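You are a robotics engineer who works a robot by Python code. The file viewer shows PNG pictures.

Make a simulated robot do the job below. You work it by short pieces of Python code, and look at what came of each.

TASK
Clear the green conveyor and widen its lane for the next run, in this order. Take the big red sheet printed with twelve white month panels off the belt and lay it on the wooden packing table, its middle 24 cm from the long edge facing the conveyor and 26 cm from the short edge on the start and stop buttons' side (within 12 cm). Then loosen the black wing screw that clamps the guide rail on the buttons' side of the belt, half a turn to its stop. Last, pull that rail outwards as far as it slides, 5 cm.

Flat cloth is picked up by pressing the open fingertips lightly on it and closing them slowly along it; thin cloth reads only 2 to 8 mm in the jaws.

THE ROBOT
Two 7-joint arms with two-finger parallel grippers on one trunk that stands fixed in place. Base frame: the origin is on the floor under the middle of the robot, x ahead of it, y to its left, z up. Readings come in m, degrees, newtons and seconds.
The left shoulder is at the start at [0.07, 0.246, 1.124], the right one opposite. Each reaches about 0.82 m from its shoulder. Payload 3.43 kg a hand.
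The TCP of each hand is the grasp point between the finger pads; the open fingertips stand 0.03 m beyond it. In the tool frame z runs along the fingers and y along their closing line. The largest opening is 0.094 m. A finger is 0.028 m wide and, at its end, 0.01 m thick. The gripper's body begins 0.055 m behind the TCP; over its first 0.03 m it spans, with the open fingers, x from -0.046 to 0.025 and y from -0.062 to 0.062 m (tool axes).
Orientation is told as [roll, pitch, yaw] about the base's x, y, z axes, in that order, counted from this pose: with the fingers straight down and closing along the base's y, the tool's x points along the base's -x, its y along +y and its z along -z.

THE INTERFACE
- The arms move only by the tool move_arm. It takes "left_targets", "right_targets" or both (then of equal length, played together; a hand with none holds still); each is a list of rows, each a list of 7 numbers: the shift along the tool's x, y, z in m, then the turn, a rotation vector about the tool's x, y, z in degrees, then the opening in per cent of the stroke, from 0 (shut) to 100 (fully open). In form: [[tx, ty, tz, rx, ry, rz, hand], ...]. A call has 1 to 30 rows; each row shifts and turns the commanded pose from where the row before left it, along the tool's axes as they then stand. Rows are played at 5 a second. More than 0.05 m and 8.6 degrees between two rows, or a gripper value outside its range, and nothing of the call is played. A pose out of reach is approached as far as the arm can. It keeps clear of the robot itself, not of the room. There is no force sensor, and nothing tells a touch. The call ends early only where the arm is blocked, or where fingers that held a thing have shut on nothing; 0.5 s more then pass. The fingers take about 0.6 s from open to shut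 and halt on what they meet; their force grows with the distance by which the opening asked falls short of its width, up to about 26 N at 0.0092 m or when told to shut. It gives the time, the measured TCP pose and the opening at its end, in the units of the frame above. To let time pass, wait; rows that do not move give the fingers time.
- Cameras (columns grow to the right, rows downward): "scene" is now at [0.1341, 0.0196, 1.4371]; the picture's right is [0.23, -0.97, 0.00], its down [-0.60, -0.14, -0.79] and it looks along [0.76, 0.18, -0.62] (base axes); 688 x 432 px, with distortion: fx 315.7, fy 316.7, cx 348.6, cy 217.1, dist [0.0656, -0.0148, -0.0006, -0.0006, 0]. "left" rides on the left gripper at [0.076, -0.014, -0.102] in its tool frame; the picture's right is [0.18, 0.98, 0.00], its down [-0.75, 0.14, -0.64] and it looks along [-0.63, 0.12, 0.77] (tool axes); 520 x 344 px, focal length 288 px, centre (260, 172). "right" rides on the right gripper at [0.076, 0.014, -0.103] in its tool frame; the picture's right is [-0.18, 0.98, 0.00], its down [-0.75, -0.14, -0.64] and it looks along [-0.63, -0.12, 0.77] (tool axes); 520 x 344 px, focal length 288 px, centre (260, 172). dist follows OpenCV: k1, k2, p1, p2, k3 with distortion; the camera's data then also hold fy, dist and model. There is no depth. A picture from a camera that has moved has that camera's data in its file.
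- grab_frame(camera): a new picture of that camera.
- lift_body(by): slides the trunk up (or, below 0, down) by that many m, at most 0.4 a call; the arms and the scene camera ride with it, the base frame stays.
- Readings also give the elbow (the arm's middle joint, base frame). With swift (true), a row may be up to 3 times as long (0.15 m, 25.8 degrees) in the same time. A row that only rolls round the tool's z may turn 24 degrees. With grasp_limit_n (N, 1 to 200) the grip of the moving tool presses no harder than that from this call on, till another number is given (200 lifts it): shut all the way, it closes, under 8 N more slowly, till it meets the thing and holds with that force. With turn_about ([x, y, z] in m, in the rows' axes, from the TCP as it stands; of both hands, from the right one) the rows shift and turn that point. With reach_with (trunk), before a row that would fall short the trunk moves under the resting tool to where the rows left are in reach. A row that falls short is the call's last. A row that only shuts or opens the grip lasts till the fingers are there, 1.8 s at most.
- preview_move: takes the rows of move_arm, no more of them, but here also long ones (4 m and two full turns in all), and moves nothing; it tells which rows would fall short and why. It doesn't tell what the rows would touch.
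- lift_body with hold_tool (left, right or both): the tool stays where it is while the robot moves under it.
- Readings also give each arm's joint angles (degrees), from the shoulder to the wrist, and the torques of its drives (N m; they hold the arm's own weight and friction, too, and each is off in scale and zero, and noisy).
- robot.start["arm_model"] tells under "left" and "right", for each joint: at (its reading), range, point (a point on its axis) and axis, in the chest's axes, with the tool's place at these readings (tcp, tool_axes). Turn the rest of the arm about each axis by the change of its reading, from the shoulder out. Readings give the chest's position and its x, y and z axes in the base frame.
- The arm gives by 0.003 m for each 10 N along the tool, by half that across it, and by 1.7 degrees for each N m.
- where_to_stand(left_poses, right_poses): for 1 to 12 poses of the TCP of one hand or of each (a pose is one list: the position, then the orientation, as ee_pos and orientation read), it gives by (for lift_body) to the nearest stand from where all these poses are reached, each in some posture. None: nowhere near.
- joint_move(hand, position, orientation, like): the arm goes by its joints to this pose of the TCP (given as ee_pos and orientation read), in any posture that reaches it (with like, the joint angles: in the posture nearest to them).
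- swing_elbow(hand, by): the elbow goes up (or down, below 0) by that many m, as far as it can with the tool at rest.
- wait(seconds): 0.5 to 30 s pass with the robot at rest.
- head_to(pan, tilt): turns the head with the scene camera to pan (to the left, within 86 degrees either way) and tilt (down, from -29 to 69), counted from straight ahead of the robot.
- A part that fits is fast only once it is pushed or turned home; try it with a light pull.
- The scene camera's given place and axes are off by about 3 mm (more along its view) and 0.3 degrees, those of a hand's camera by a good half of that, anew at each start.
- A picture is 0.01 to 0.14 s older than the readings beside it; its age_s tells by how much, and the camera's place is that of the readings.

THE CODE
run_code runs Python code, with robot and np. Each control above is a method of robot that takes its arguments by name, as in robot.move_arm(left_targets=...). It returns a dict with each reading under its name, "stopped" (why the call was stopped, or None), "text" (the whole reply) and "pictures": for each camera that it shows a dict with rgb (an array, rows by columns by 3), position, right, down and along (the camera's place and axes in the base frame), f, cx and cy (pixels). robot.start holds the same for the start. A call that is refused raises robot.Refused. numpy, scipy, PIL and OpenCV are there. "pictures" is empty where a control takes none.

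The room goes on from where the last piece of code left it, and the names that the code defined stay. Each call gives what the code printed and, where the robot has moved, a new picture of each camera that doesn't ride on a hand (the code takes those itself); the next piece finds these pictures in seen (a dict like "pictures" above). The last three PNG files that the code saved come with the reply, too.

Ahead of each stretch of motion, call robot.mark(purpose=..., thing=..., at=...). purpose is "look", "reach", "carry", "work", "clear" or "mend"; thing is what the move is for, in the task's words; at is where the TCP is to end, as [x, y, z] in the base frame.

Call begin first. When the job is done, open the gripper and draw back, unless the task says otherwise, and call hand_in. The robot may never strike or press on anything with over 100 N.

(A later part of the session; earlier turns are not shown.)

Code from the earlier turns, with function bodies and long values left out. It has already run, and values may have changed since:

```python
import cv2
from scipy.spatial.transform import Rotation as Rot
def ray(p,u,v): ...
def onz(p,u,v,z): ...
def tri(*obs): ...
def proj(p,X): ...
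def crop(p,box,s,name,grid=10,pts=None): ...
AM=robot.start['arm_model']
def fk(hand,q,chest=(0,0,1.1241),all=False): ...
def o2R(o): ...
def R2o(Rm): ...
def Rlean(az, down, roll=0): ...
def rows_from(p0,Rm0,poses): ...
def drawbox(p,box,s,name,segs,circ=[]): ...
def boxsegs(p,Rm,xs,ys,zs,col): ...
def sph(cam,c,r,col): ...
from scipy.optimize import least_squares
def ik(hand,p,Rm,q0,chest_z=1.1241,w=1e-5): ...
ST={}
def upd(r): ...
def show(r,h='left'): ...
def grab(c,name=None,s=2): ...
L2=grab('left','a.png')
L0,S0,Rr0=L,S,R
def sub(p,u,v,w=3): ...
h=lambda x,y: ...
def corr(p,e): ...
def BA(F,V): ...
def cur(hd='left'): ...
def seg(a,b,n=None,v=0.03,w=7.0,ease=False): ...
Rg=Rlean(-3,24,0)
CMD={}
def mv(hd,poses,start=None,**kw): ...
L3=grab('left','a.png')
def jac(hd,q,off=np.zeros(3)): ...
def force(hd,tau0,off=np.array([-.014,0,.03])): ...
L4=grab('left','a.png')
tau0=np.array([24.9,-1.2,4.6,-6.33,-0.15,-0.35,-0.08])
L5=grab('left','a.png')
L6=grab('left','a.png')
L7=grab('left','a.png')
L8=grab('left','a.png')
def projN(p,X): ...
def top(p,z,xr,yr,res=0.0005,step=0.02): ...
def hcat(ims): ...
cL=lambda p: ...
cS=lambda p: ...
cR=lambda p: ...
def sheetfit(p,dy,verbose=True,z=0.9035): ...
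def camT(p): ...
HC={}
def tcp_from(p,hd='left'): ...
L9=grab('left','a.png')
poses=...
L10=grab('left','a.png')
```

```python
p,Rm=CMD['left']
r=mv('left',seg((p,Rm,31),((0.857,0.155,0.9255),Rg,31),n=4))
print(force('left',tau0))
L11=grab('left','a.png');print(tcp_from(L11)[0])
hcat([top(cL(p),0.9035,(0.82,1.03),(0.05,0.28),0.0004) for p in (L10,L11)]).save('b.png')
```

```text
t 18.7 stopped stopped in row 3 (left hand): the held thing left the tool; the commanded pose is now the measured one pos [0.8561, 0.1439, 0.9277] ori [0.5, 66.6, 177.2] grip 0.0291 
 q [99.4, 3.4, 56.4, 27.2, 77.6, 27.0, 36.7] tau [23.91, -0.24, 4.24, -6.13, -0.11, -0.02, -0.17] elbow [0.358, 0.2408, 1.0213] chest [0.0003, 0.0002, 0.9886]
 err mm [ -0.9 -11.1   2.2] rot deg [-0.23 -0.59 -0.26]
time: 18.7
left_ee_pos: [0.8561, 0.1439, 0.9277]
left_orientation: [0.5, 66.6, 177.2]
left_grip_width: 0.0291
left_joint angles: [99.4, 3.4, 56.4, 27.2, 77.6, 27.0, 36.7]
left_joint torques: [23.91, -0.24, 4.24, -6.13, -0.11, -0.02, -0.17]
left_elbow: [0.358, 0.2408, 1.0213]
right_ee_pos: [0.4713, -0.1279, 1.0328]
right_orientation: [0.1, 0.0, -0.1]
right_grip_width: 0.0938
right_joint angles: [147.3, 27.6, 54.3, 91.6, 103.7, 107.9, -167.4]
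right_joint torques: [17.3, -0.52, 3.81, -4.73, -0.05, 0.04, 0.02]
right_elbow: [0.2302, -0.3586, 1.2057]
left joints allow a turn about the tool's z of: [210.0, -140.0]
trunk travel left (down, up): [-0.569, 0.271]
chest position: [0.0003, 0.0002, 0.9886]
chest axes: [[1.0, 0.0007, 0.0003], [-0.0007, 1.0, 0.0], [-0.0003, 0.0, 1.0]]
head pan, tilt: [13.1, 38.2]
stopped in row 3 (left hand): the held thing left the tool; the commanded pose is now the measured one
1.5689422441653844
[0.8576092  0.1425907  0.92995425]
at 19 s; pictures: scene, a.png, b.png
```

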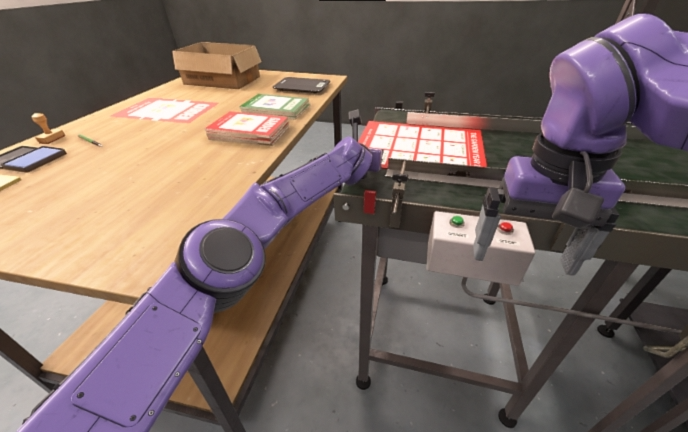

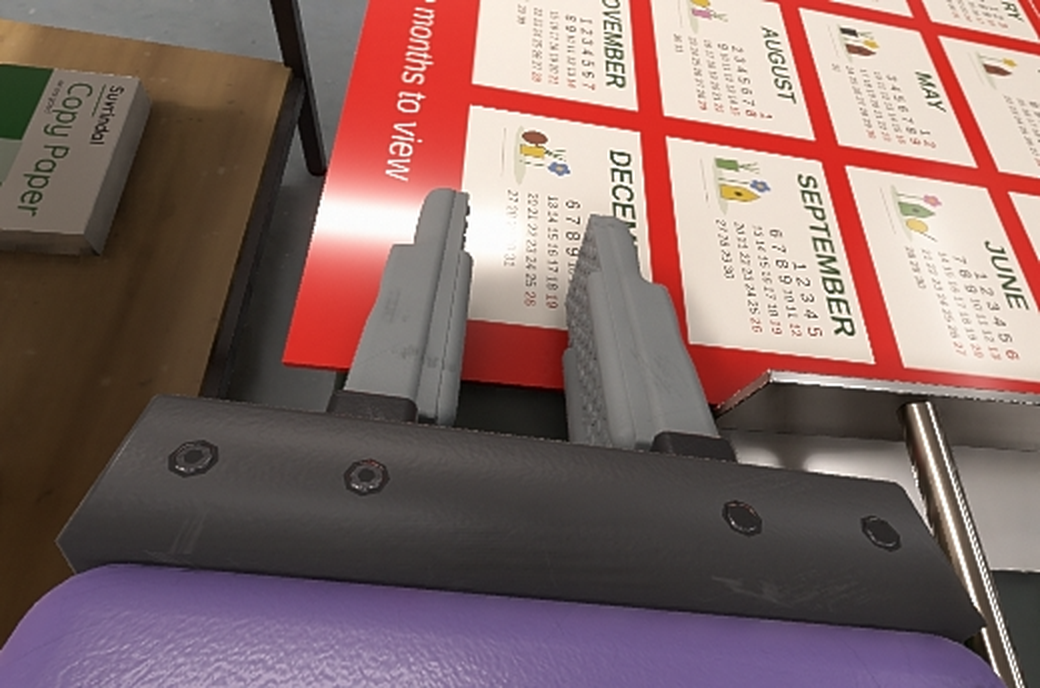

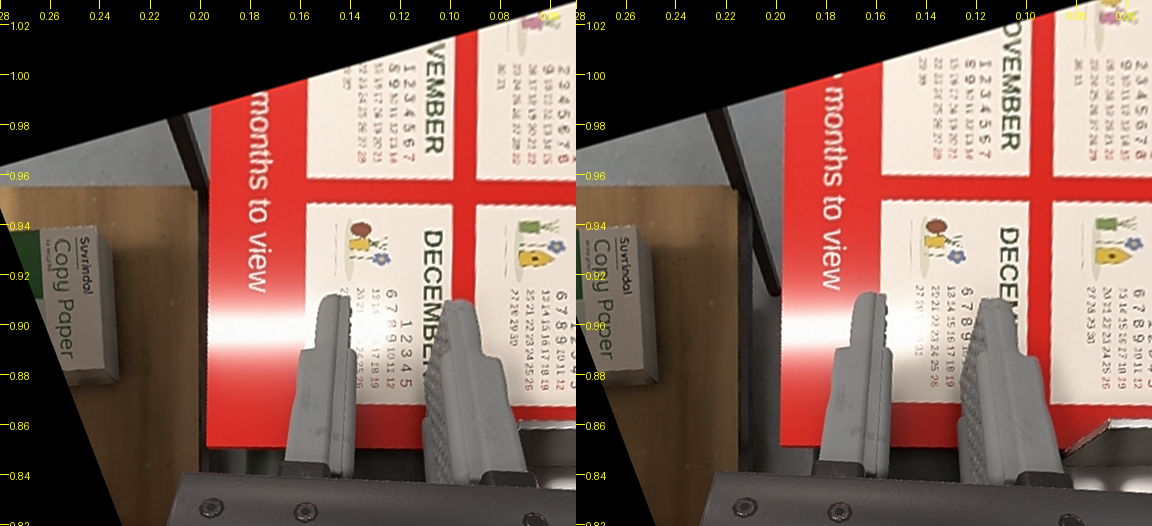

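```python
Cc=np.array([-.014,.047,.03])
for s in (5,-5):
    Rp=Rlean(-3,25,s);print(s,Rp@[0,-0.094,0])
sgn=5 if (Rlean(-3,25,5)@[0,-1,0])[2]<0 else -5
Rp=Rlean(-3,25,sgn)
atC=lambda y,z,x=0.875,Rq=Rp:np.array([x,y,z])-Rq@Cc
print(atC(0.113,0.903),atC(0.163,0.8955))
robot.mark(purpose='mend',thing='big red sheet',at=atC(0.113,0.8955).tolist())
p,Rm=cur()
poses=[((0.856,0.147,0.934),Rg,50),((0.856,0.154,0.938),Rg,100),((0.856,0.16,0.939),Rlean(-3,24.5,0),100),((0.856,0.162,0.938),Rlean(-3,25,sgn*.2),100),(atC(0.113,0.912,Rq=Rlean(-3,25,sgn*.6)),Rlean(-3,25,sgn*.6),100),(atC(0.113,0.906),Rp,100),(atC(0.113,0.900),Rp,100),(atC(0.113,0.896),Rp,100)]
print(robot.preview_move(left_targets=rows_from(p,Rm,poses))['text'])
r=mv('left',poses)
def force3(hd,tau0,off):
    J=jac(hd,ST[hd+'_joint angles'],off)[:3];d=np.array(ST[hd+'_joint torques'])-tau0
    sg=np.array([.5,.5,.3,.2,.1,.1,.07])
    return -np.linalg.lstsq(np.r_[J.T/sg[:,None],np.eye(3)/8],np.r_[d/sg,0,0,0],rcond=None)[0].round(1)
print(force3('left',tau0,Cc),'C',(cur()[0]+cur()[1]@Cc).round(4))
L12=grab('left','a.png');S12=grab('scene');crop(S12,(300,100,440,230),8,'c.png',grid=10)
```

```text
5 [0.00835847 0.09333276 0.00742505]
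-5 [ 0.00144325  0.09369517 -0.00742505]
[0.85451957 0.16218059 0.92460605] [0.85451957 0.21218059 0.91710605]
every row is in reach
t 21.0 stopped None pos [0.8562, 0.1616, 0.9232] ori [12.5, 64.9, -169.4] grip 0.0942 
 q [99.6, 6.4, 57.3, 29.5, 78.1, 27.1, 40.4] tau [16.25, -0.78, 2.29, -2.72, -0.1, 0.47, -0.73] elbow [0.3578, 0.2551, 1.0224] chest [-0.001, -0.0008, 0.9889]
 err mm [ 1.7 -0.6  5.6] rot deg [-0.74 -0.5   0.17]
[-2.2  1.5 10.8] C [0.877  0.1122 0.9024]
at 21 s; pictures: scene, a.png, c.png
```

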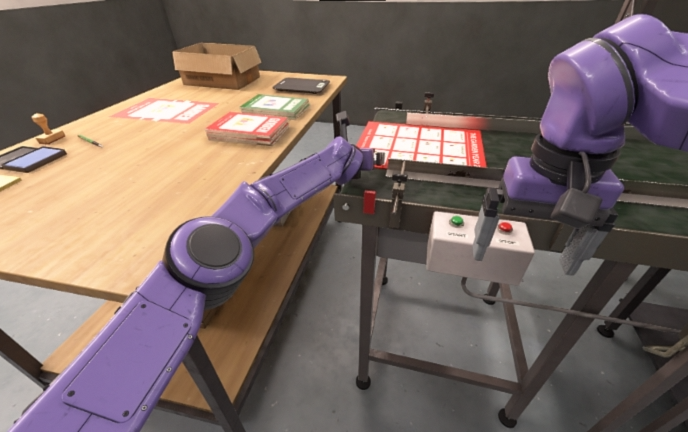

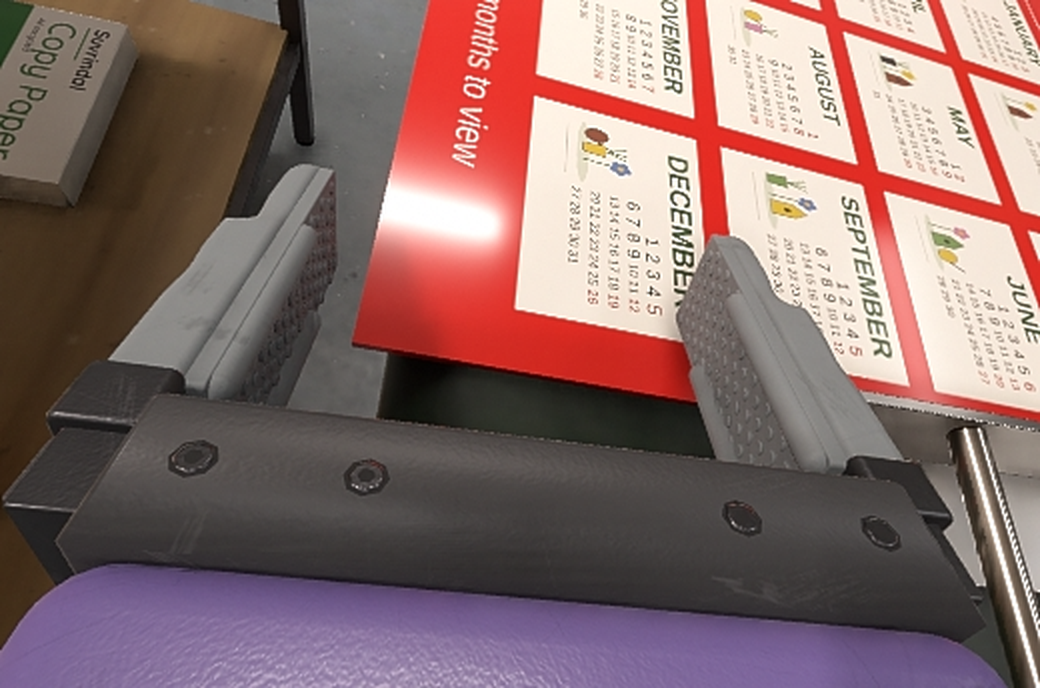

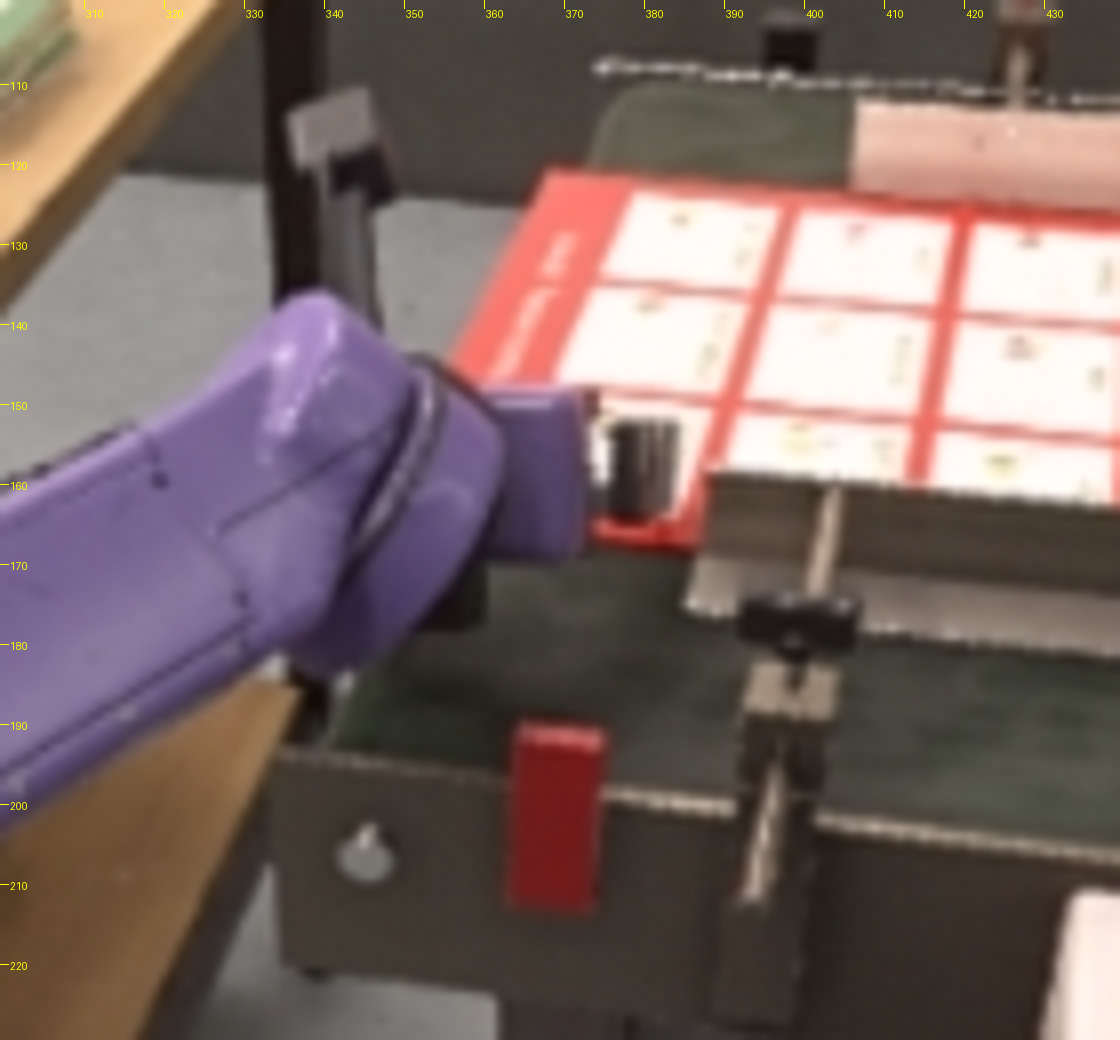

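```python
robot.mark(purpose='work',thing='big red sheet',at=atC(0.167,0.8955).tolist())
p,Rm=CMD['left']
r=mv('left',seg((p,Rm,100),(atC(0.14,0.8955),Rp,100),n=6))
print(force3('left',tau0,Cc),'C',(cur()[0]+cur()[1]@Cc).round(4))
L13=grab('left','a.png')
hcat([top(cL(p),0.9035,(0.82,1.03),(0.05,0.28),0.0004) for p in (L12,L13)]).save('b.png')
```

```text
t 22.8 stopped None pos [0.8539, 0.1827, 0.9224] ori [13.5, 64.9, -169.0] grip 0.0942 
 q [100.4, 10.6, 58.0, 33.4, 78.6, 25.3, 39.7] tau [15.25, 5.22, -0.58, -6.06, -0.62, 1.17, -0.94] elbow [0.3553, 0.2764, 1.0266] chest [-0.0021, -0.0012, 0.9893]
 err mm [-0.6 -6.5  5.3] rot deg [-1.16 -0.57 -0.33]
[-4.6 -5.8 12.3] C [0.8743 0.133  0.902 ]
at 23 s; pictures: scene, a.png, b.png
```

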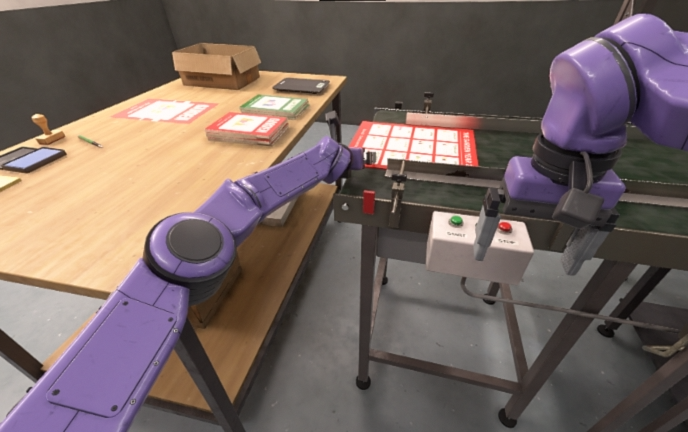

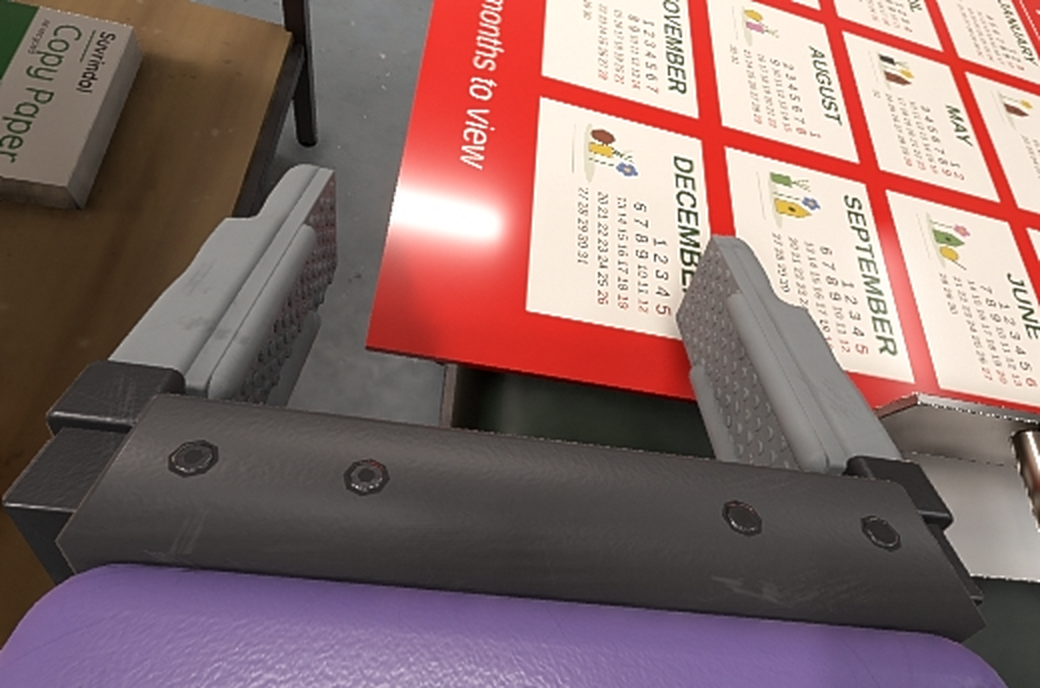

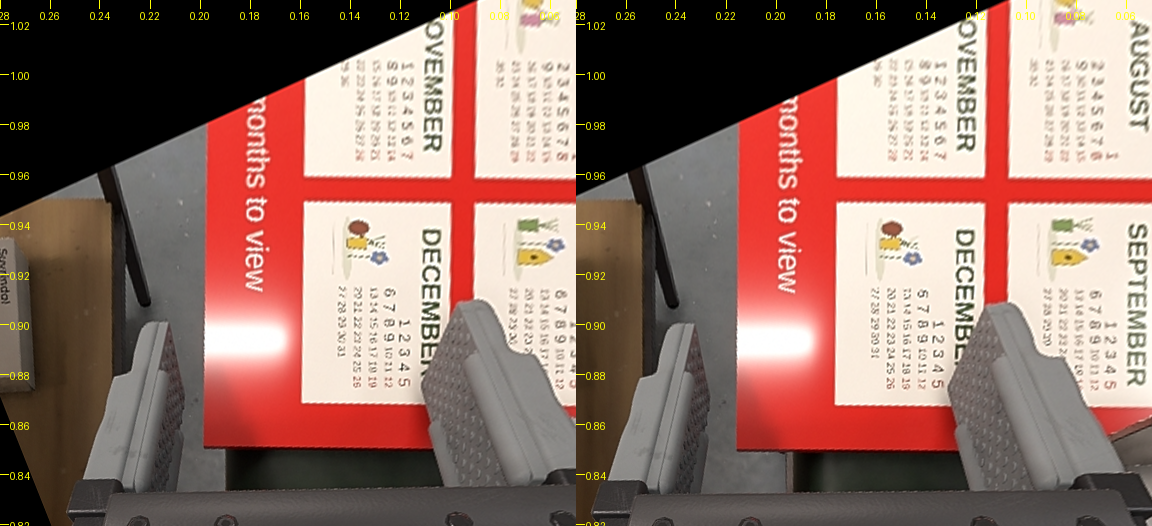

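```python
p,Rm=CMD['left']
r=mv('left',seg((p,Rm,100),(atC(0.172,0.8955),Rp,100),n=7))
print(force3('left',tau0,Cc),'C',(cur()[0]+cur()[1]@Cc).round(4))
L14=grab('left','a.png');S14=grab('scene');crop(S14,(300,100,500,230),6,'c.png',grid=10)
hcat([top(cL(p),0.9035,(0.82,1.03),(0.05,0.28),0.0004) for p in (L13,L14)]).save('b.png')
```

```text
t 24.6 stopped None pos [0.8551, 0.2142, 0.9227] ori [13.2, 64.9, -169.3] grip 0.0942 
 q [100.5, 14.7, 59.5, 35.1, 80.7, 24.2, 35.4] tau [14.84, 5.07, 0.73, -7.28, -0.55, 1.08, -0.91] elbow [0.3548, 0.2943, 1.0254] chest [-0.0021, -0.0011, 0.9893]
 err mm [ 0.6 -7.   5.6] rot deg [-1.04 -0.55 -0.36]
[-6.6 -5.9 11.4] C [0.8755 0.1645 0.9022]
at 25 s; pictures: scene, a.png, c.png, b.png
```

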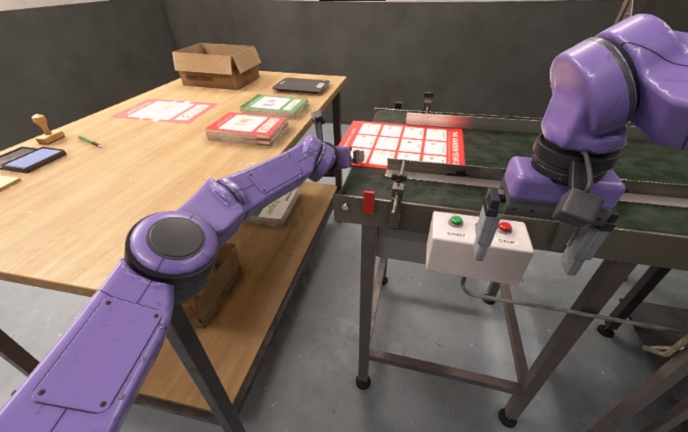

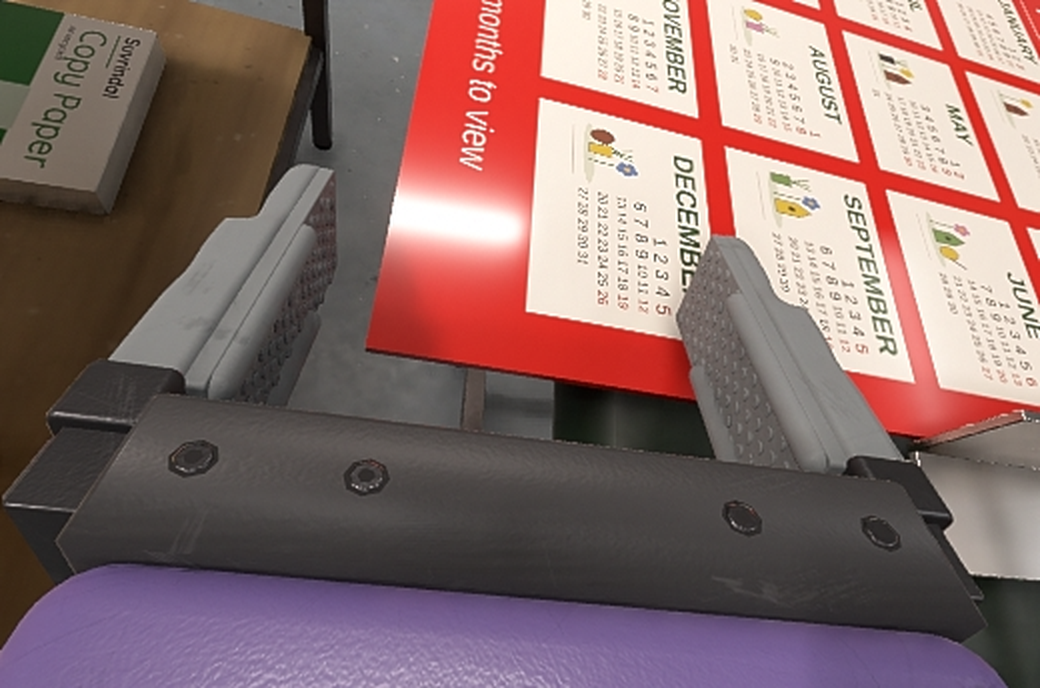

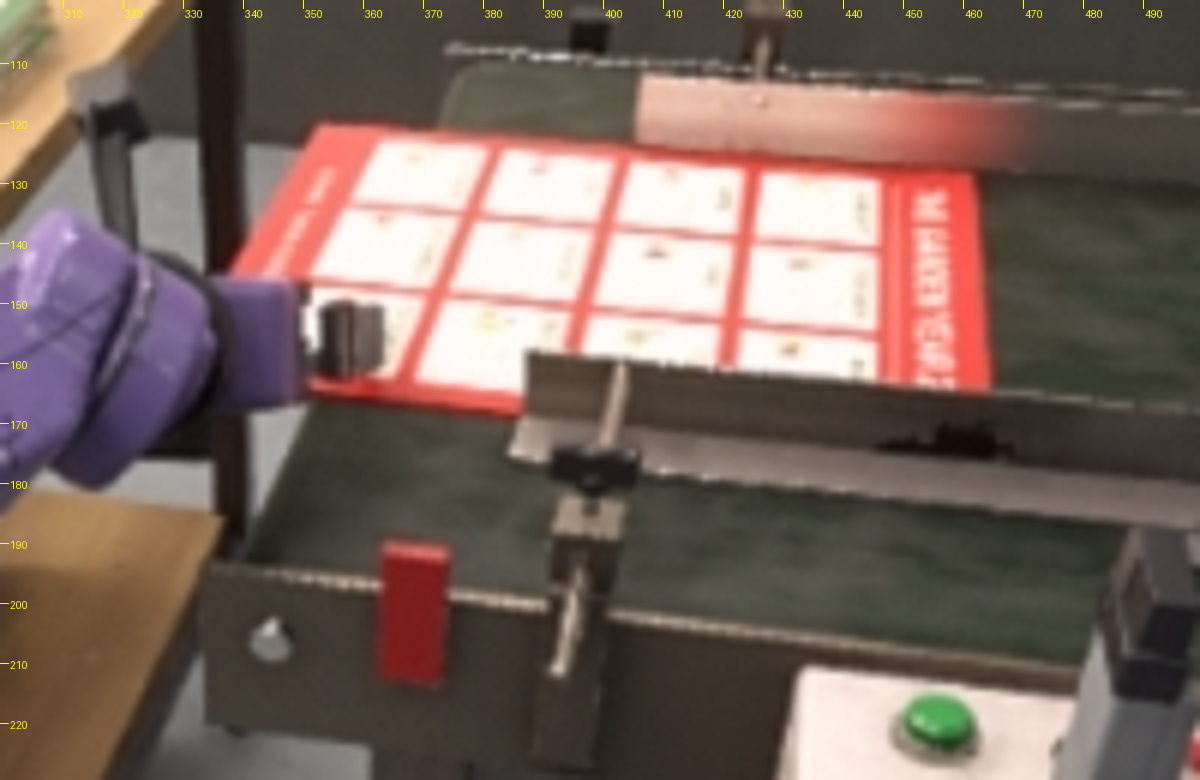

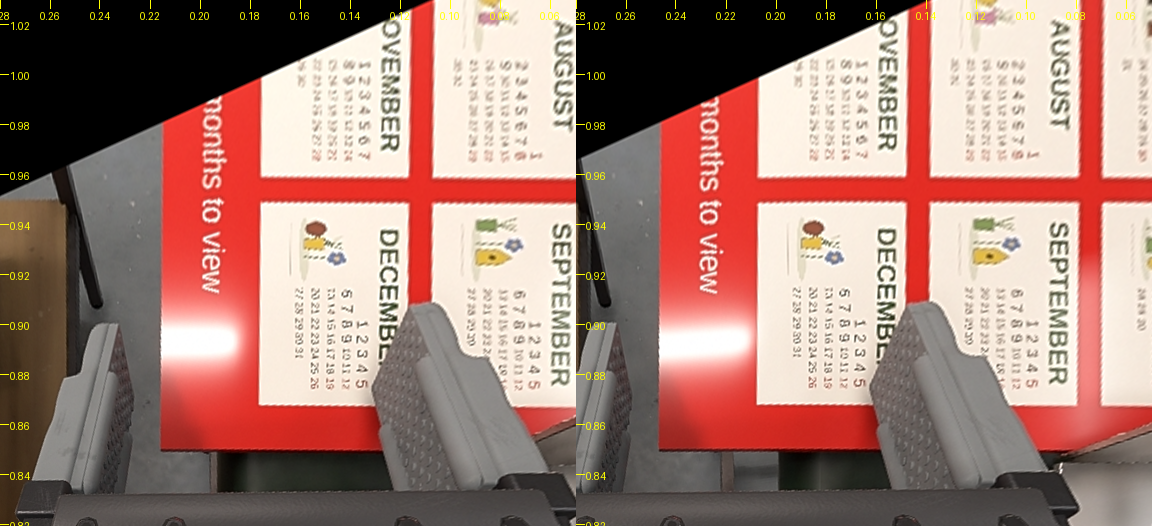

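```python
import itertools
def boxpts(xs,ys,zs,st=0.006):
    g=[np.linspace(a,b,max(2,int(abs(b-a)/st)+1)) for a,b in (xs,ys,zs)]
    return np.array(list(itertools.product(*g)))
def handpts(w):
    d={}
    for s,n in((1,'f+'),(-1,'f-')):
        d[n]=np.r_[boxpts((-.014,.014),(s*w/2,s*(w/2+.01)),(.008,.03)),boxpts((-.014,.014),(s*w/2,s*(w/2+.017)),(-.065,.008))]
    d['body']=boxpts((-.025,.025),(-.05,.05),(-.1,-.055),.01)
    d['bump']=boxpts((-.046,-.025),(-.02,.02),(-.1,-.055),.01)
    d['cam']=np.r_[boxpts((.06,.108),(-.034,.003),(-.138,-.09),.012),boxpts((.03,.07),(-.015,.005),(-.13,-.105),.01)]
    u=np.random.RandomState(0).randn(300,3);u/=np.linalg.norm(u,axis=1)[:,None]
    d['wrist']=np.r_[u*.052+[0,0,-.19],u*.04+[0,0,-.135],u*.045+[0,0,-.24]]
    return d
def dbox(X,lo,hi):
    q=np.maximum(np.array(lo)-X,X-np.array(hi));return np.linalg.norm(np.maximum(q,0),axis=1)+np.minimum(q.max(1),0)
def dbelt(X):
    d=np.hypot(np.maximum(X[:,1]-0.164,0),X[:,2]-0.874)-0.027
    dx=0.709-X[:,0];return np.where(dx>0,np.hypot(np.maximum(d,0),dx),d)
ENV={'sheet':lambda X:dbox(X,(.85,-.103,.90),(1.146,.247,.905)),'belt':dbelt,'frame':lambda X:dbox(X,(.70,-2,.825),(.711,.194,.905)),
 'red':lambda X:dbox(X,(.695,.095,.87),(.708,.123,.93)),'rail':lambda X:dbox(X,(.841,-2,.90),(.848,.089,.935)),
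 'wing':lambda X:dbox(X,(.695,.03,.83),(.73,.067,.97)),'table':lambda X:dbox(X,(.375,.40,.85),(1.75,1.2,.885))}
def clear(p,Rm,g,skip=()):
    best=[]
    for n,Q in handpts(g*0.00094).items():
        X=Q@Rm.T+p
        for e,f in ENV.items():
            if e not in skip: best.append((round(float(f(X).min()),4),n,e))
    return sorted(best)[:2]
cz=ST['chest position'][2];qn=np.array(ST['left_joint angles'])
Re=Rlean(-13,3,84);pe=np.array([0.866,0.222,0.903])
print(Re.round(2),clear(pe,Re,35))
qe,e=ik('left',pe,Re,np.array([90,12,60,25,70,-15,-25.]),cz);print(qe.round(1),e)
for pp in [(0.866,0.28,0.905),(0.805,0.238,0.906)]:
    q,e=ik('left',np.array(pp),Re,qe,cz);print(q.round(1),e,clear(np.array(pp),Re,35))
qa,e=ik('left',atC(0.17,0.915),Rp,qn,cz);print(qa.round(1),e)
for z in [0.878,0.884]:
    print([onz(cS(S0),u,v,z).round(3).tolist() for u,v in [(178,345),(0,307.5),(346.5,103),(53,221),(13,247),(91,193),(57,213),(123,185.5),(219,177),(277,182)]])
```

```text
[[-0.22 -0.07  0.97]
 [-0.97 -0.09 -0.22]
 [ 0.1  -0.99 -0.05]] [(0.0084, 'f+', 'belt'), (0.0109, 'cam', 'frame')]
[ 91.3  16.7  60.2  31.9 112.2 -12.8 -73.8] 3.166075305091213e-05
[ 93.2  17.7  45.8  27.2  94.5 -18.6 -39.8] 1.5053763962487248e-05 [(0.016, 'f+', 'sheet'), (0.0195, 'cam', 'frame')]
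[107.3  30.1  43.6  66.  151.7 -28.1 -97.4] 7.785745747624599e-06 [(0.0102, 'cam', 'frame'), (0.0184, 'f-', 'sheet')]
[101.8  14.4  59.8  34.5  81.8  26.8  31.9] 8.182046471901854e-07
[[0.381, 0.409, 0.878], [0.381, 0.809, 0.878], [1.76, 0.416, 0.878], [0.631, 0.968, 0.878], [0.527, 0.965, 0.878], [0.767, 0.986, 0.878], [0.663, 0.991, 0.878], [0.826, 0.927, 0.878], [0.943, 0.664, 0.878], [0.958, 0.462, 0.878]]
[[0.378, 0.405, 0.884], [0.378, 0.801, 0.884], [1.742, 0.412, 0.884], [0.626, 0.958, 0.884], [0.523, 0.955, 0.884], [0.761, 0.976, 0.884], [0.657, 0.98, 0.884], [0.818, 0.918, 0.884], [0.935, 0.657, 0.884], [0.95, 0.457, 0.884]]
at 25 s; pictures: none, as the robot has not moved
```

```python
from scipy.interpolate import PchipInterpolator
def swivel(hd,q):
    _,_,pts=fk(hd,q,all=True);s,e,w=pts[1],pts[3],pts[5];n=(w-s)/np.linalg.norm(w-s)
    up=np.array([0,0,1.])-n*n[2];up/=np.linalg.norm(up);lf=np.cross(up,n)
    return np.degrees(np.arctan2((e-s)@lf,(e-s)@up))
for q in [[107.3,7.4,53.3,37.5,76.5,29,41],[99.8,2.5,56.6,26.3,79.3,28.6,34.4],[97.7,-0.4,57.4,21.8,79.3,28.6,33.2],qn]: print(swivel('left',q).round(1),end=' ')
def iksw(hd,p,Rm,q0,cz,sw):
    rg=np.array(AM[hd]['range'])
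    def f(q):
        pp,Rr=fk(hd,q,(0,0,cz))
        return np.r_[pp-p,0.2*Rot.from_matrix(Rr.T@Rm).as_rotvec(),1e-5*(q-q0),3e-4*(swivel(hd,q)-sw)]
    s=least_squares(f,np.clip(q0,rg[:,0]+1,rg[:,1]-1),bounds=(rg[:,0],rg[:,1]))
    return s.x,np.linalg.norm(s.fun[:6])
def fore(hd,q):
    d=fk(hd,list(q[:4])+[0,0,0])[1][:,2];return np.degrees(np.arctan2(d[1],d[0])).round(1),np.degrees(-np.arcsin(d[2])).round(1)
def keypath(K):
    K=np.array(K,float);f=PchipInterpolator(K[:,0],K[:,1:],axis=0)
    A=f(np.arange(1,int(K[-1,0])+1))
    return [(a[:3],Rlean(*a[3:6]),float(np.clip(a[6],0,100))) for a in A],A
p,Rm=CMD['left']
K=[[0,*p,-3,25,-5,100],[1,.8545,.218,.929,-3,25,-5,100],[2,.8555,.222,.943,-3.3,24,0,100],[3,.857,.233,.948,-3.7,22.5,7,70],[4,.859,.246,.950,-4,21,14.5,40],
   [7,.865,.279,.945,-4.5,15,38,40],[9,.868,.288,.928,-5,10.5,54,40],[11,.869,.286,.910,-8.5,6.5,69,40],[13,.870,.275,.903,-12,3.5,83,40],[15,.871,.246,.903,-13,3,84,40],[17,.872,.226,.903,-13,3,84,40]]
poses,A=keypath(K);q=qn.copy();sw=swivel('left',qn);print()
for (pp,Rq,g),a in zip(poses,A):
    q,e=iksw('left',pp,Rq,q,cz,sw);print(a.round(3),q.round(0),round(e,4),fore('left',q),clear(pp,Rq,g))
rows=rows_from(p,Rm,poses);print(np.linalg.norm(np.array(rows)[:,3:6],axis=1).max())
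print(robot.preview_move(left_targets=rows)['text'])
for s in (1,-1): print(robot.preview_move(left_targets=rows+[[0,0,0,0,0,s*24,40]]*13)['text'])
```

```text
52.4 55.8 56.6 60.6 
[  0.854   0.218   0.929  -3.     25.     -5.    100.   ] [101.  14.  60.  35.  81.  26.  34.] 0.0 (np.float64(-15.9), np.float64(6.0)) [(0.0024, 'f+', 'sheet'), (0.0067, 'f+', 'belt')]
[  0.856   0.222   0.943  -3.3    24.      0.    100.   ] [102.  15.  60.  35.  82.  26.  27.] 0.0 (np.float64(-15.4), np.float64(5.0)) [(0.013, 'f+', 'sheet'), (0.017, 'f+', 'belt')]
[ 0.857  0.233  0.948 -3.7   22.5    7.    70.   ] [102.  16.  59.  35.  83.  23.  19.] 0.0 (np.float64(-14.4), np.float64(5.1)) [(0.0139, 'f+', 'sheet'), (0.0253, 'f+', 'belt')]
[ 0.859  0.246  0.95  -4.    21.    14.5   40.   ] [102.  17.  59.  35.  85.  21.  11.] 0.0 (np.float64(-13.0), np.float64(5.3)) [(0.0149, 'f+', 'sheet'), (0.0321, 'f-', 'sheet')]
[ 0.861  0.259  0.949 -4.185 19.173 22.226 40.   ] [102.  19.  59.  35.  86.  18.   3.] 0.0 (np.float64(-11.8), np.float64(5.9)) [(0.012, 'f+', 'sheet'), (0.0434, 'f-', 'sheet')]
[ 0.863  0.27   0.948 -4.33  17.128 30.084 40.   ] [101.  20.  59.  35.  86.  14.  -3.] 0.0 (np.float64(-10.5), np.float64(6.5)) [(0.0093, 'f+', 'sheet'), (0.0543, 'f-', 'sheet')]
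[ 0.865  0.279  0.945 -4.5   15.    38.    40.   ] [100.  20.  58.  34.  84.  11.  -8.] 0.0 (np.float64(-9.5), np.float64(7.3)) [(0.0139, 'f+', 'sheet'), (0.0534, 'body', 'sheet')]
[ 0.867  0.285  0.938 -4.691 12.748 46.045 40.   ] [98. 21. 59. 34. 75.  7. -5.] 0.0 (np.float64(-8.6), np.float64(8.4)) [(0.0134, 'f+', 'sheet'), (0.0491, 'body', 'sheet')]
[ 0.868  0.288  0.928 -5.    10.5   54.    40.   ] [97. 21. 59. 33. 41.  4. 22.] 0.0001 (np.float64(-8.0), np.float64(9.8)) [(0.0085, 'f+', 'sheet'), (0.0455, 'body', 'sheet')]
[ 0.869  0.287  0.918 -6.422  8.399 61.625 40.   ] [ 94.  21.  60.  32. -43.   3.  97.] 0.0002 (np.float64(-7.3), np.float64(11.0)) [(0.0125, 'f+', 'sheet'), (0.0436, 'body', 'sheet')]
[ 0.869  0.286  0.91  -8.5    6.5   69.    40.   ] [ 93.  20.  59.  29. -91.   7. 136.] 0.0001 (np.float64(-5.8), np.float64(11.9)) [(0.0163, 'f+', 'sheet'), (0.0369, 'f-', 'sheet')]
[  0.869   0.282   0.905 -10.493   4.679  77.577  40.   ] [  91.   19.   60.   26. -105.   11.  139.] 0.0 (np.float64(-4.3), np.float64(12.2)) [(0.0176, 'f+', 'sheet'), (0.0275, 'f-', 'sheet')]
[  0.87    0.275   0.903 -12.      3.5    83.     40.   ] [  89.   17.   60.   24. -111.   14.  137.] 0.0 (np.float64(-3.4), np.float64(12.2)) [(0.0169, 'f+', 'sheet'), (0.0173, 'cam', 'frame')]
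[  0.87    0.261   0.903 -12.694   3.143  83.733  40.   ] [  89.   16.   60.   24. -108.   14.  134.] 0.0 (np.float64(-4.5), np.float64(12.3)) [(0.0135, 'f+', 'sheet'), (0.0144, 'cam', 'frame')]
[  0.871   0.246   0.903 -13.      3.     84.     40.   ] [  89.   15.   60.   24. -102.   13.  128.] 0.0 (np.float64(-6.2), np.float64(12.5)) [(0.0131, 'cam', 'frame'), (0.0134, 'f+', 'sheet')]
[  0.871   0.235   0.903 -13.      3.     84.     40.   ] [ 90.  14.  60.  25. -97.  13. 123.] 0.0 (np.float64(-7.3), np.float64(12.6)) [(0.0133, 'cam', 'frame'), (0.0134, 'f+', 'sheet')]
[  0.872   0.226   0.903 -13.      3.     84.     40.   ] [ 89.  13.  60.  25. -93.  12. 120.] 0.0 (np.float64(-8.1), np.float64(12.5)) [(0.0121, 'f+', 'belt'), (0.0125, 'cam', 'belt')]
9.174483479567327
every row is in reach
left hand would fall short: row 27, 28 (row 27: joint 3, 7 at its end (1 is at the shoulder); short by 0.002 m and 16.0 degrees; another posture of the arm reaches the last pose; with reach_with the robot looks for a place from which the rows are in reach)
left hand would fall short: row 27, 28, 29 (row 27: joint 7 at its end (1 is at the shoulder); short by 0.002 m and 4.0 degrees; another posture of the arm reaches the last pose; with reach_with the robot looks for a place from which the rows are in reach)
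at 25 s; pictures: scene
```

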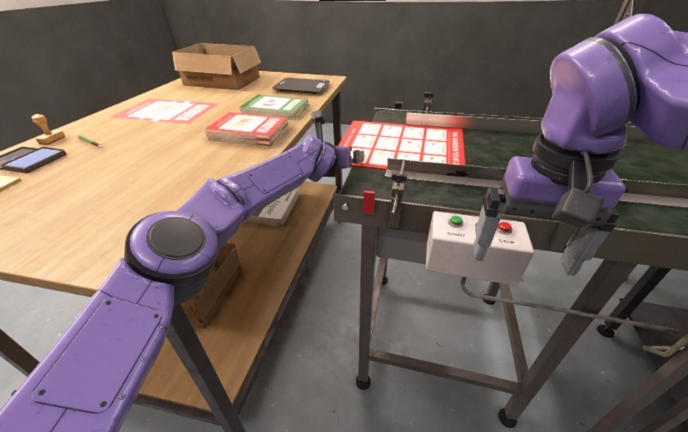

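```python
K=[[0,*p,-3,25,-5,100],[1,.8545,.217,.929,-3,25,-5,100],[2,.8555,.222,.943,-3.3,24,0,100],[3,.857,.233,.949,-3.7,22.5,7,70],[4,.859,.246,.952,-4,21,14.5,40],
   [7,.865,.280,.947,-5,15,37,40],[9,.868,.290,.930,-8.2,10.5,52,40],[11,.869,.288,.912,-10.5,6.5,67,40],[13,.870,.277,.904,-11.5,3.7,80,40],[15,.871,.248,.903,-12.7,3,84,40],[17,.872,.226,.903,-13,3,84,40]]
poses,A=keypath(K);q=qn.copy()
for (pp,Rq,g),a in zip(poses,A):
    q,e=iksw('left',pp,Rq,q,cz,sw);print(q.round(0),round(e,4),clear(pp,Rq,g)[0])
rows=rows_from(p,Rm,poses);mx=np.linalg.norm(np.array(rows)[:,3:6],axis=1).max();print(mx)
t=robot.preview_move(left_targets=rows)['text'];print(t)
if mx<8.6 and 'every row' in t:
    robot.mark(purpose='reach',thing='big red sheet',at=[.872,.226,.903])
    r=mv('left',poses)
    L15=grab('left','a.png');S15=grab('scene');crop(S15,(280,100,480,230),6,'c.png',grid=10)
```

```text
[101.  14.  60.  35.  80.  26.  34.] 0.0 (0.0024, 'f+', 'sheet')
[102.  15.  60.  35.  82.  26.  27.] 0.0 (0.013, 'f+', 'sheet')
[103.  16.  59.  35.  84.  24.  19.] 0.0 (0.0149, 'f+', 'sheet')
[102.  17.  59.  35.  86.  21.  10.] 0.0 (0.0169, 'f+', 'sheet')
[102.  19.  59.  35.  87.  18.   3.] 0.0 (0.014, 'f+', 'sheet')
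[101.  20.  59.  34.  88.  14.  -5.] 0.0 (0.0113, 'f+', 'sheet')
[100.  20.  58.  34.  90.  10. -12.] 0.0 (0.0154, 'f+', 'sheet')
[ 98.  21.  59.  32. 104.   6. -33.] 0.0 (0.0163, 'f+', 'sheet')
[  96.   21.   61.   31.  164.    3. -101.] 0.0002 (0.0106, 'f+', 'sheet')
[  91.   22.   74.   30.  164.    4. -121.] 0.0018 (0.0118, 'f+', 'sheet')
[  86.   22.   85.   28.  164.    5. -140.] 0.0031 (0.0162, 'f+', 'sheet')
[  83.   21.   94.   28.  164.    6. -156.] 0.004 (0.0167, 'f+', 'sheet')
[  81.   21.   99.   27.  164.    6. -166.] 0.0046 (0.0159, 'f+', 'sheet')
[  81.   20.  101.   27.  164.    6. -171.] 0.005 (0.0134, 'f+', 'sheet')
[  81.   19.  101.   28.  164.    4. -172.] 0.0053 (0.0132, 'cam', 'frame')
[  81.   18.  100.   28.  164.    3. -171.] 0.0055 (0.0133, 'cam', 'frame')
[  81.   17.  100.   28.  164.    2. -169.] 0.0058 (0.0121, 'f+', 'belt')
8.361074577405102
every row is in reach
t 28.6 stopped None pos [0.8742, 0.2267, 0.9017] ori [-86.8, 6.1, 77.6] grip 0.0376 
 q [74.4, 12.0, 130.7, 24.3, 109.8, 7.9, -147.7] tau [25.44, -1.29, 4.84, 4.73, 0.27, -0.17, -0.15] elbow [0.3532, 0.2856, 0.9309] chest [0.0004, 0.0007, 0.9909]
 err mm [ 2.2  0.7 -1.3] rot deg [-0.07  0.2   0.27]
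at 29 s; pictures: scene, a.png, c.png
```

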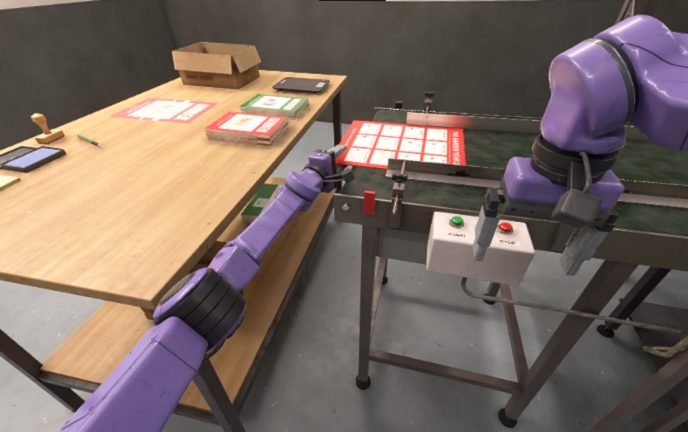

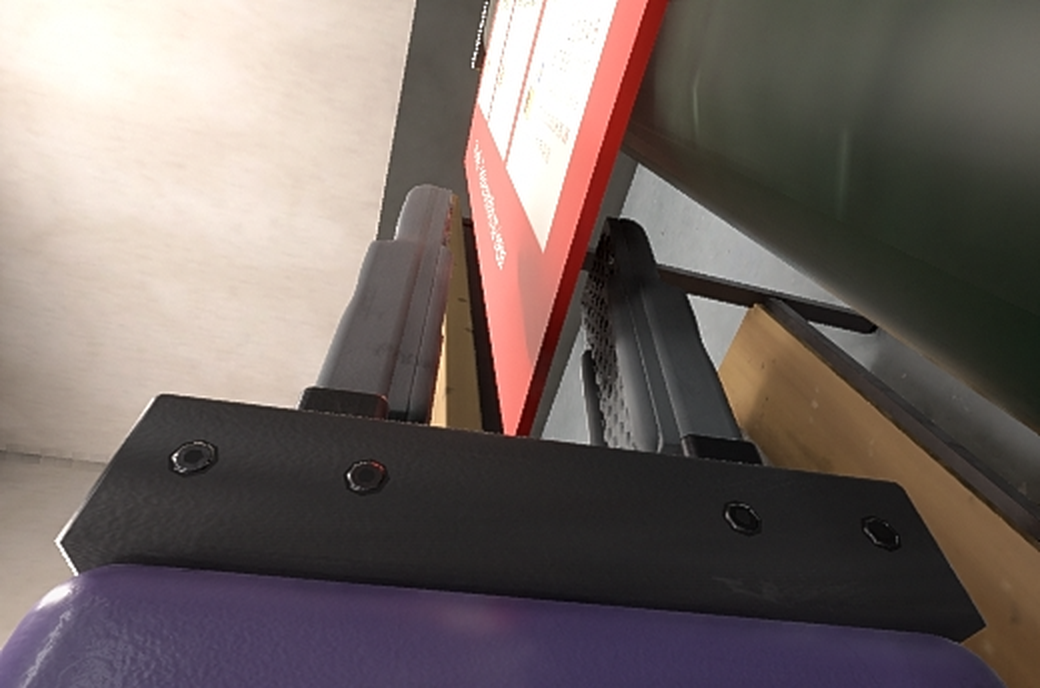

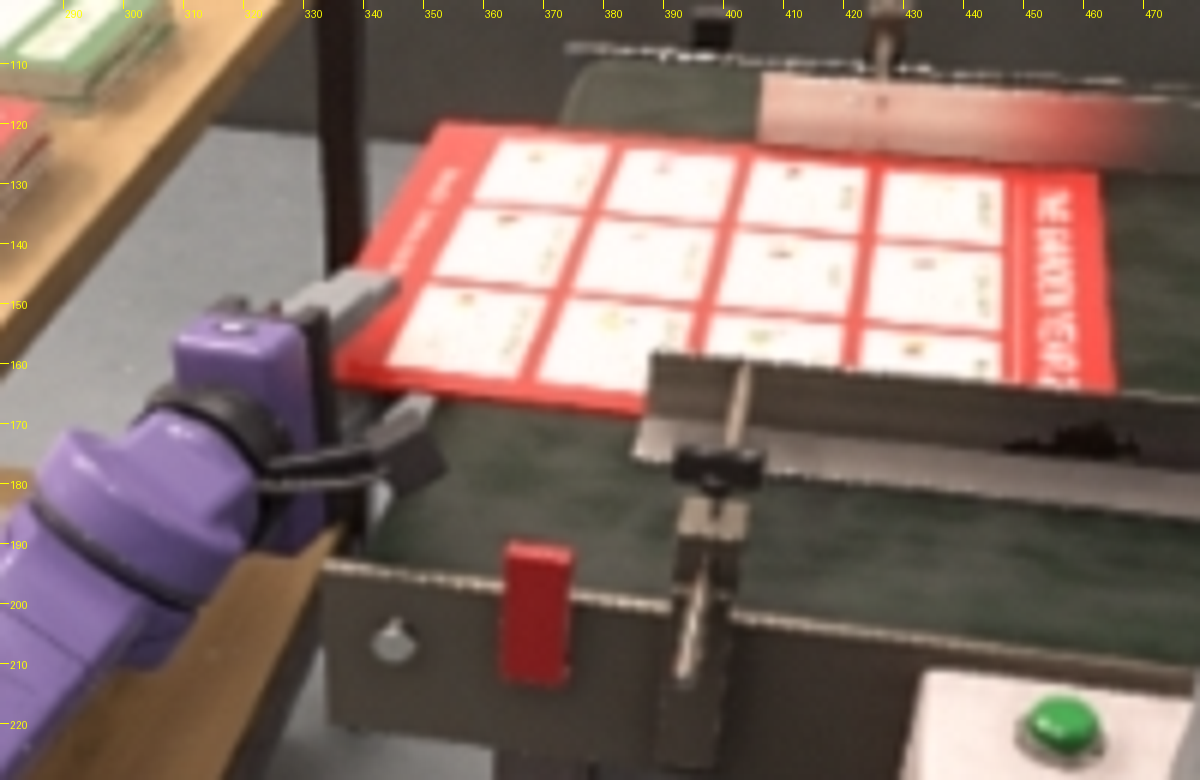

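```python
p,Rm=CMD['left']
r=mv('left',[(p+[0,0,0.0015],Rm,0)])
L16=grab('left','a.png')
if r['left_grip_width']<0.012:
    robot.mark(purpose='carry',thing='big red sheet',at=[.488,.771,.915])
    p,Rm=CMD['left']
    K=[[0,*p,-13,3,84,0],[1,.872,.227,.910,-13,2.5,84,0],[4,.871,.243,.948,-13,0,84,0],[5,.871,.247,.955,-13,0,84,0]]
    poses,A=keypath(K)
    r=mv('left',poses)
    L17=grab('left','b.png');S17=grab('scene');crop(S17,(280,80,480,210),6,'c.png',grid=10)
```

```text
t 29.3 stopped None pos [0.8726, 0.2252, 0.9026] ori [-86.8, 6.2, 77.6] grip 0.0073 
 q [74.6, 12.0, 130.1, 24.3, 109.7, 7.8, -146.9] tau [25.8, -0.64, 4.6, 5.0, 0.25, -0.22, -0.09] elbow [0.3486, 0.2873, 0.9317] chest [0.0004, 0.0008, 0.9909]
 err mm [ 0.6 -0.8 -1.9] rot deg [-0.16  0.22  0.27]
t 30.9 stopped None pos [0.8726, 0.2466, 0.9535] ori [-89.6, 6.0, 77.3] grip 0.0073 
 q [78.0, 16.6, 125.0, 28.5, 107.3, 8.1, -138.3] tau [25.75, -0.73, 6.56, 3.96, 0.25, -0.37, -0.13] elbow [0.3509, 0.3066, 0.9477] chest [0.0007, 0.0007, 0.9909]
 err mm [ 1.6 -0.4 -1.5] rot deg [0.09 0.39 0.26]
at 31 s; pictures: scene, a.png, b.png, c.png
```

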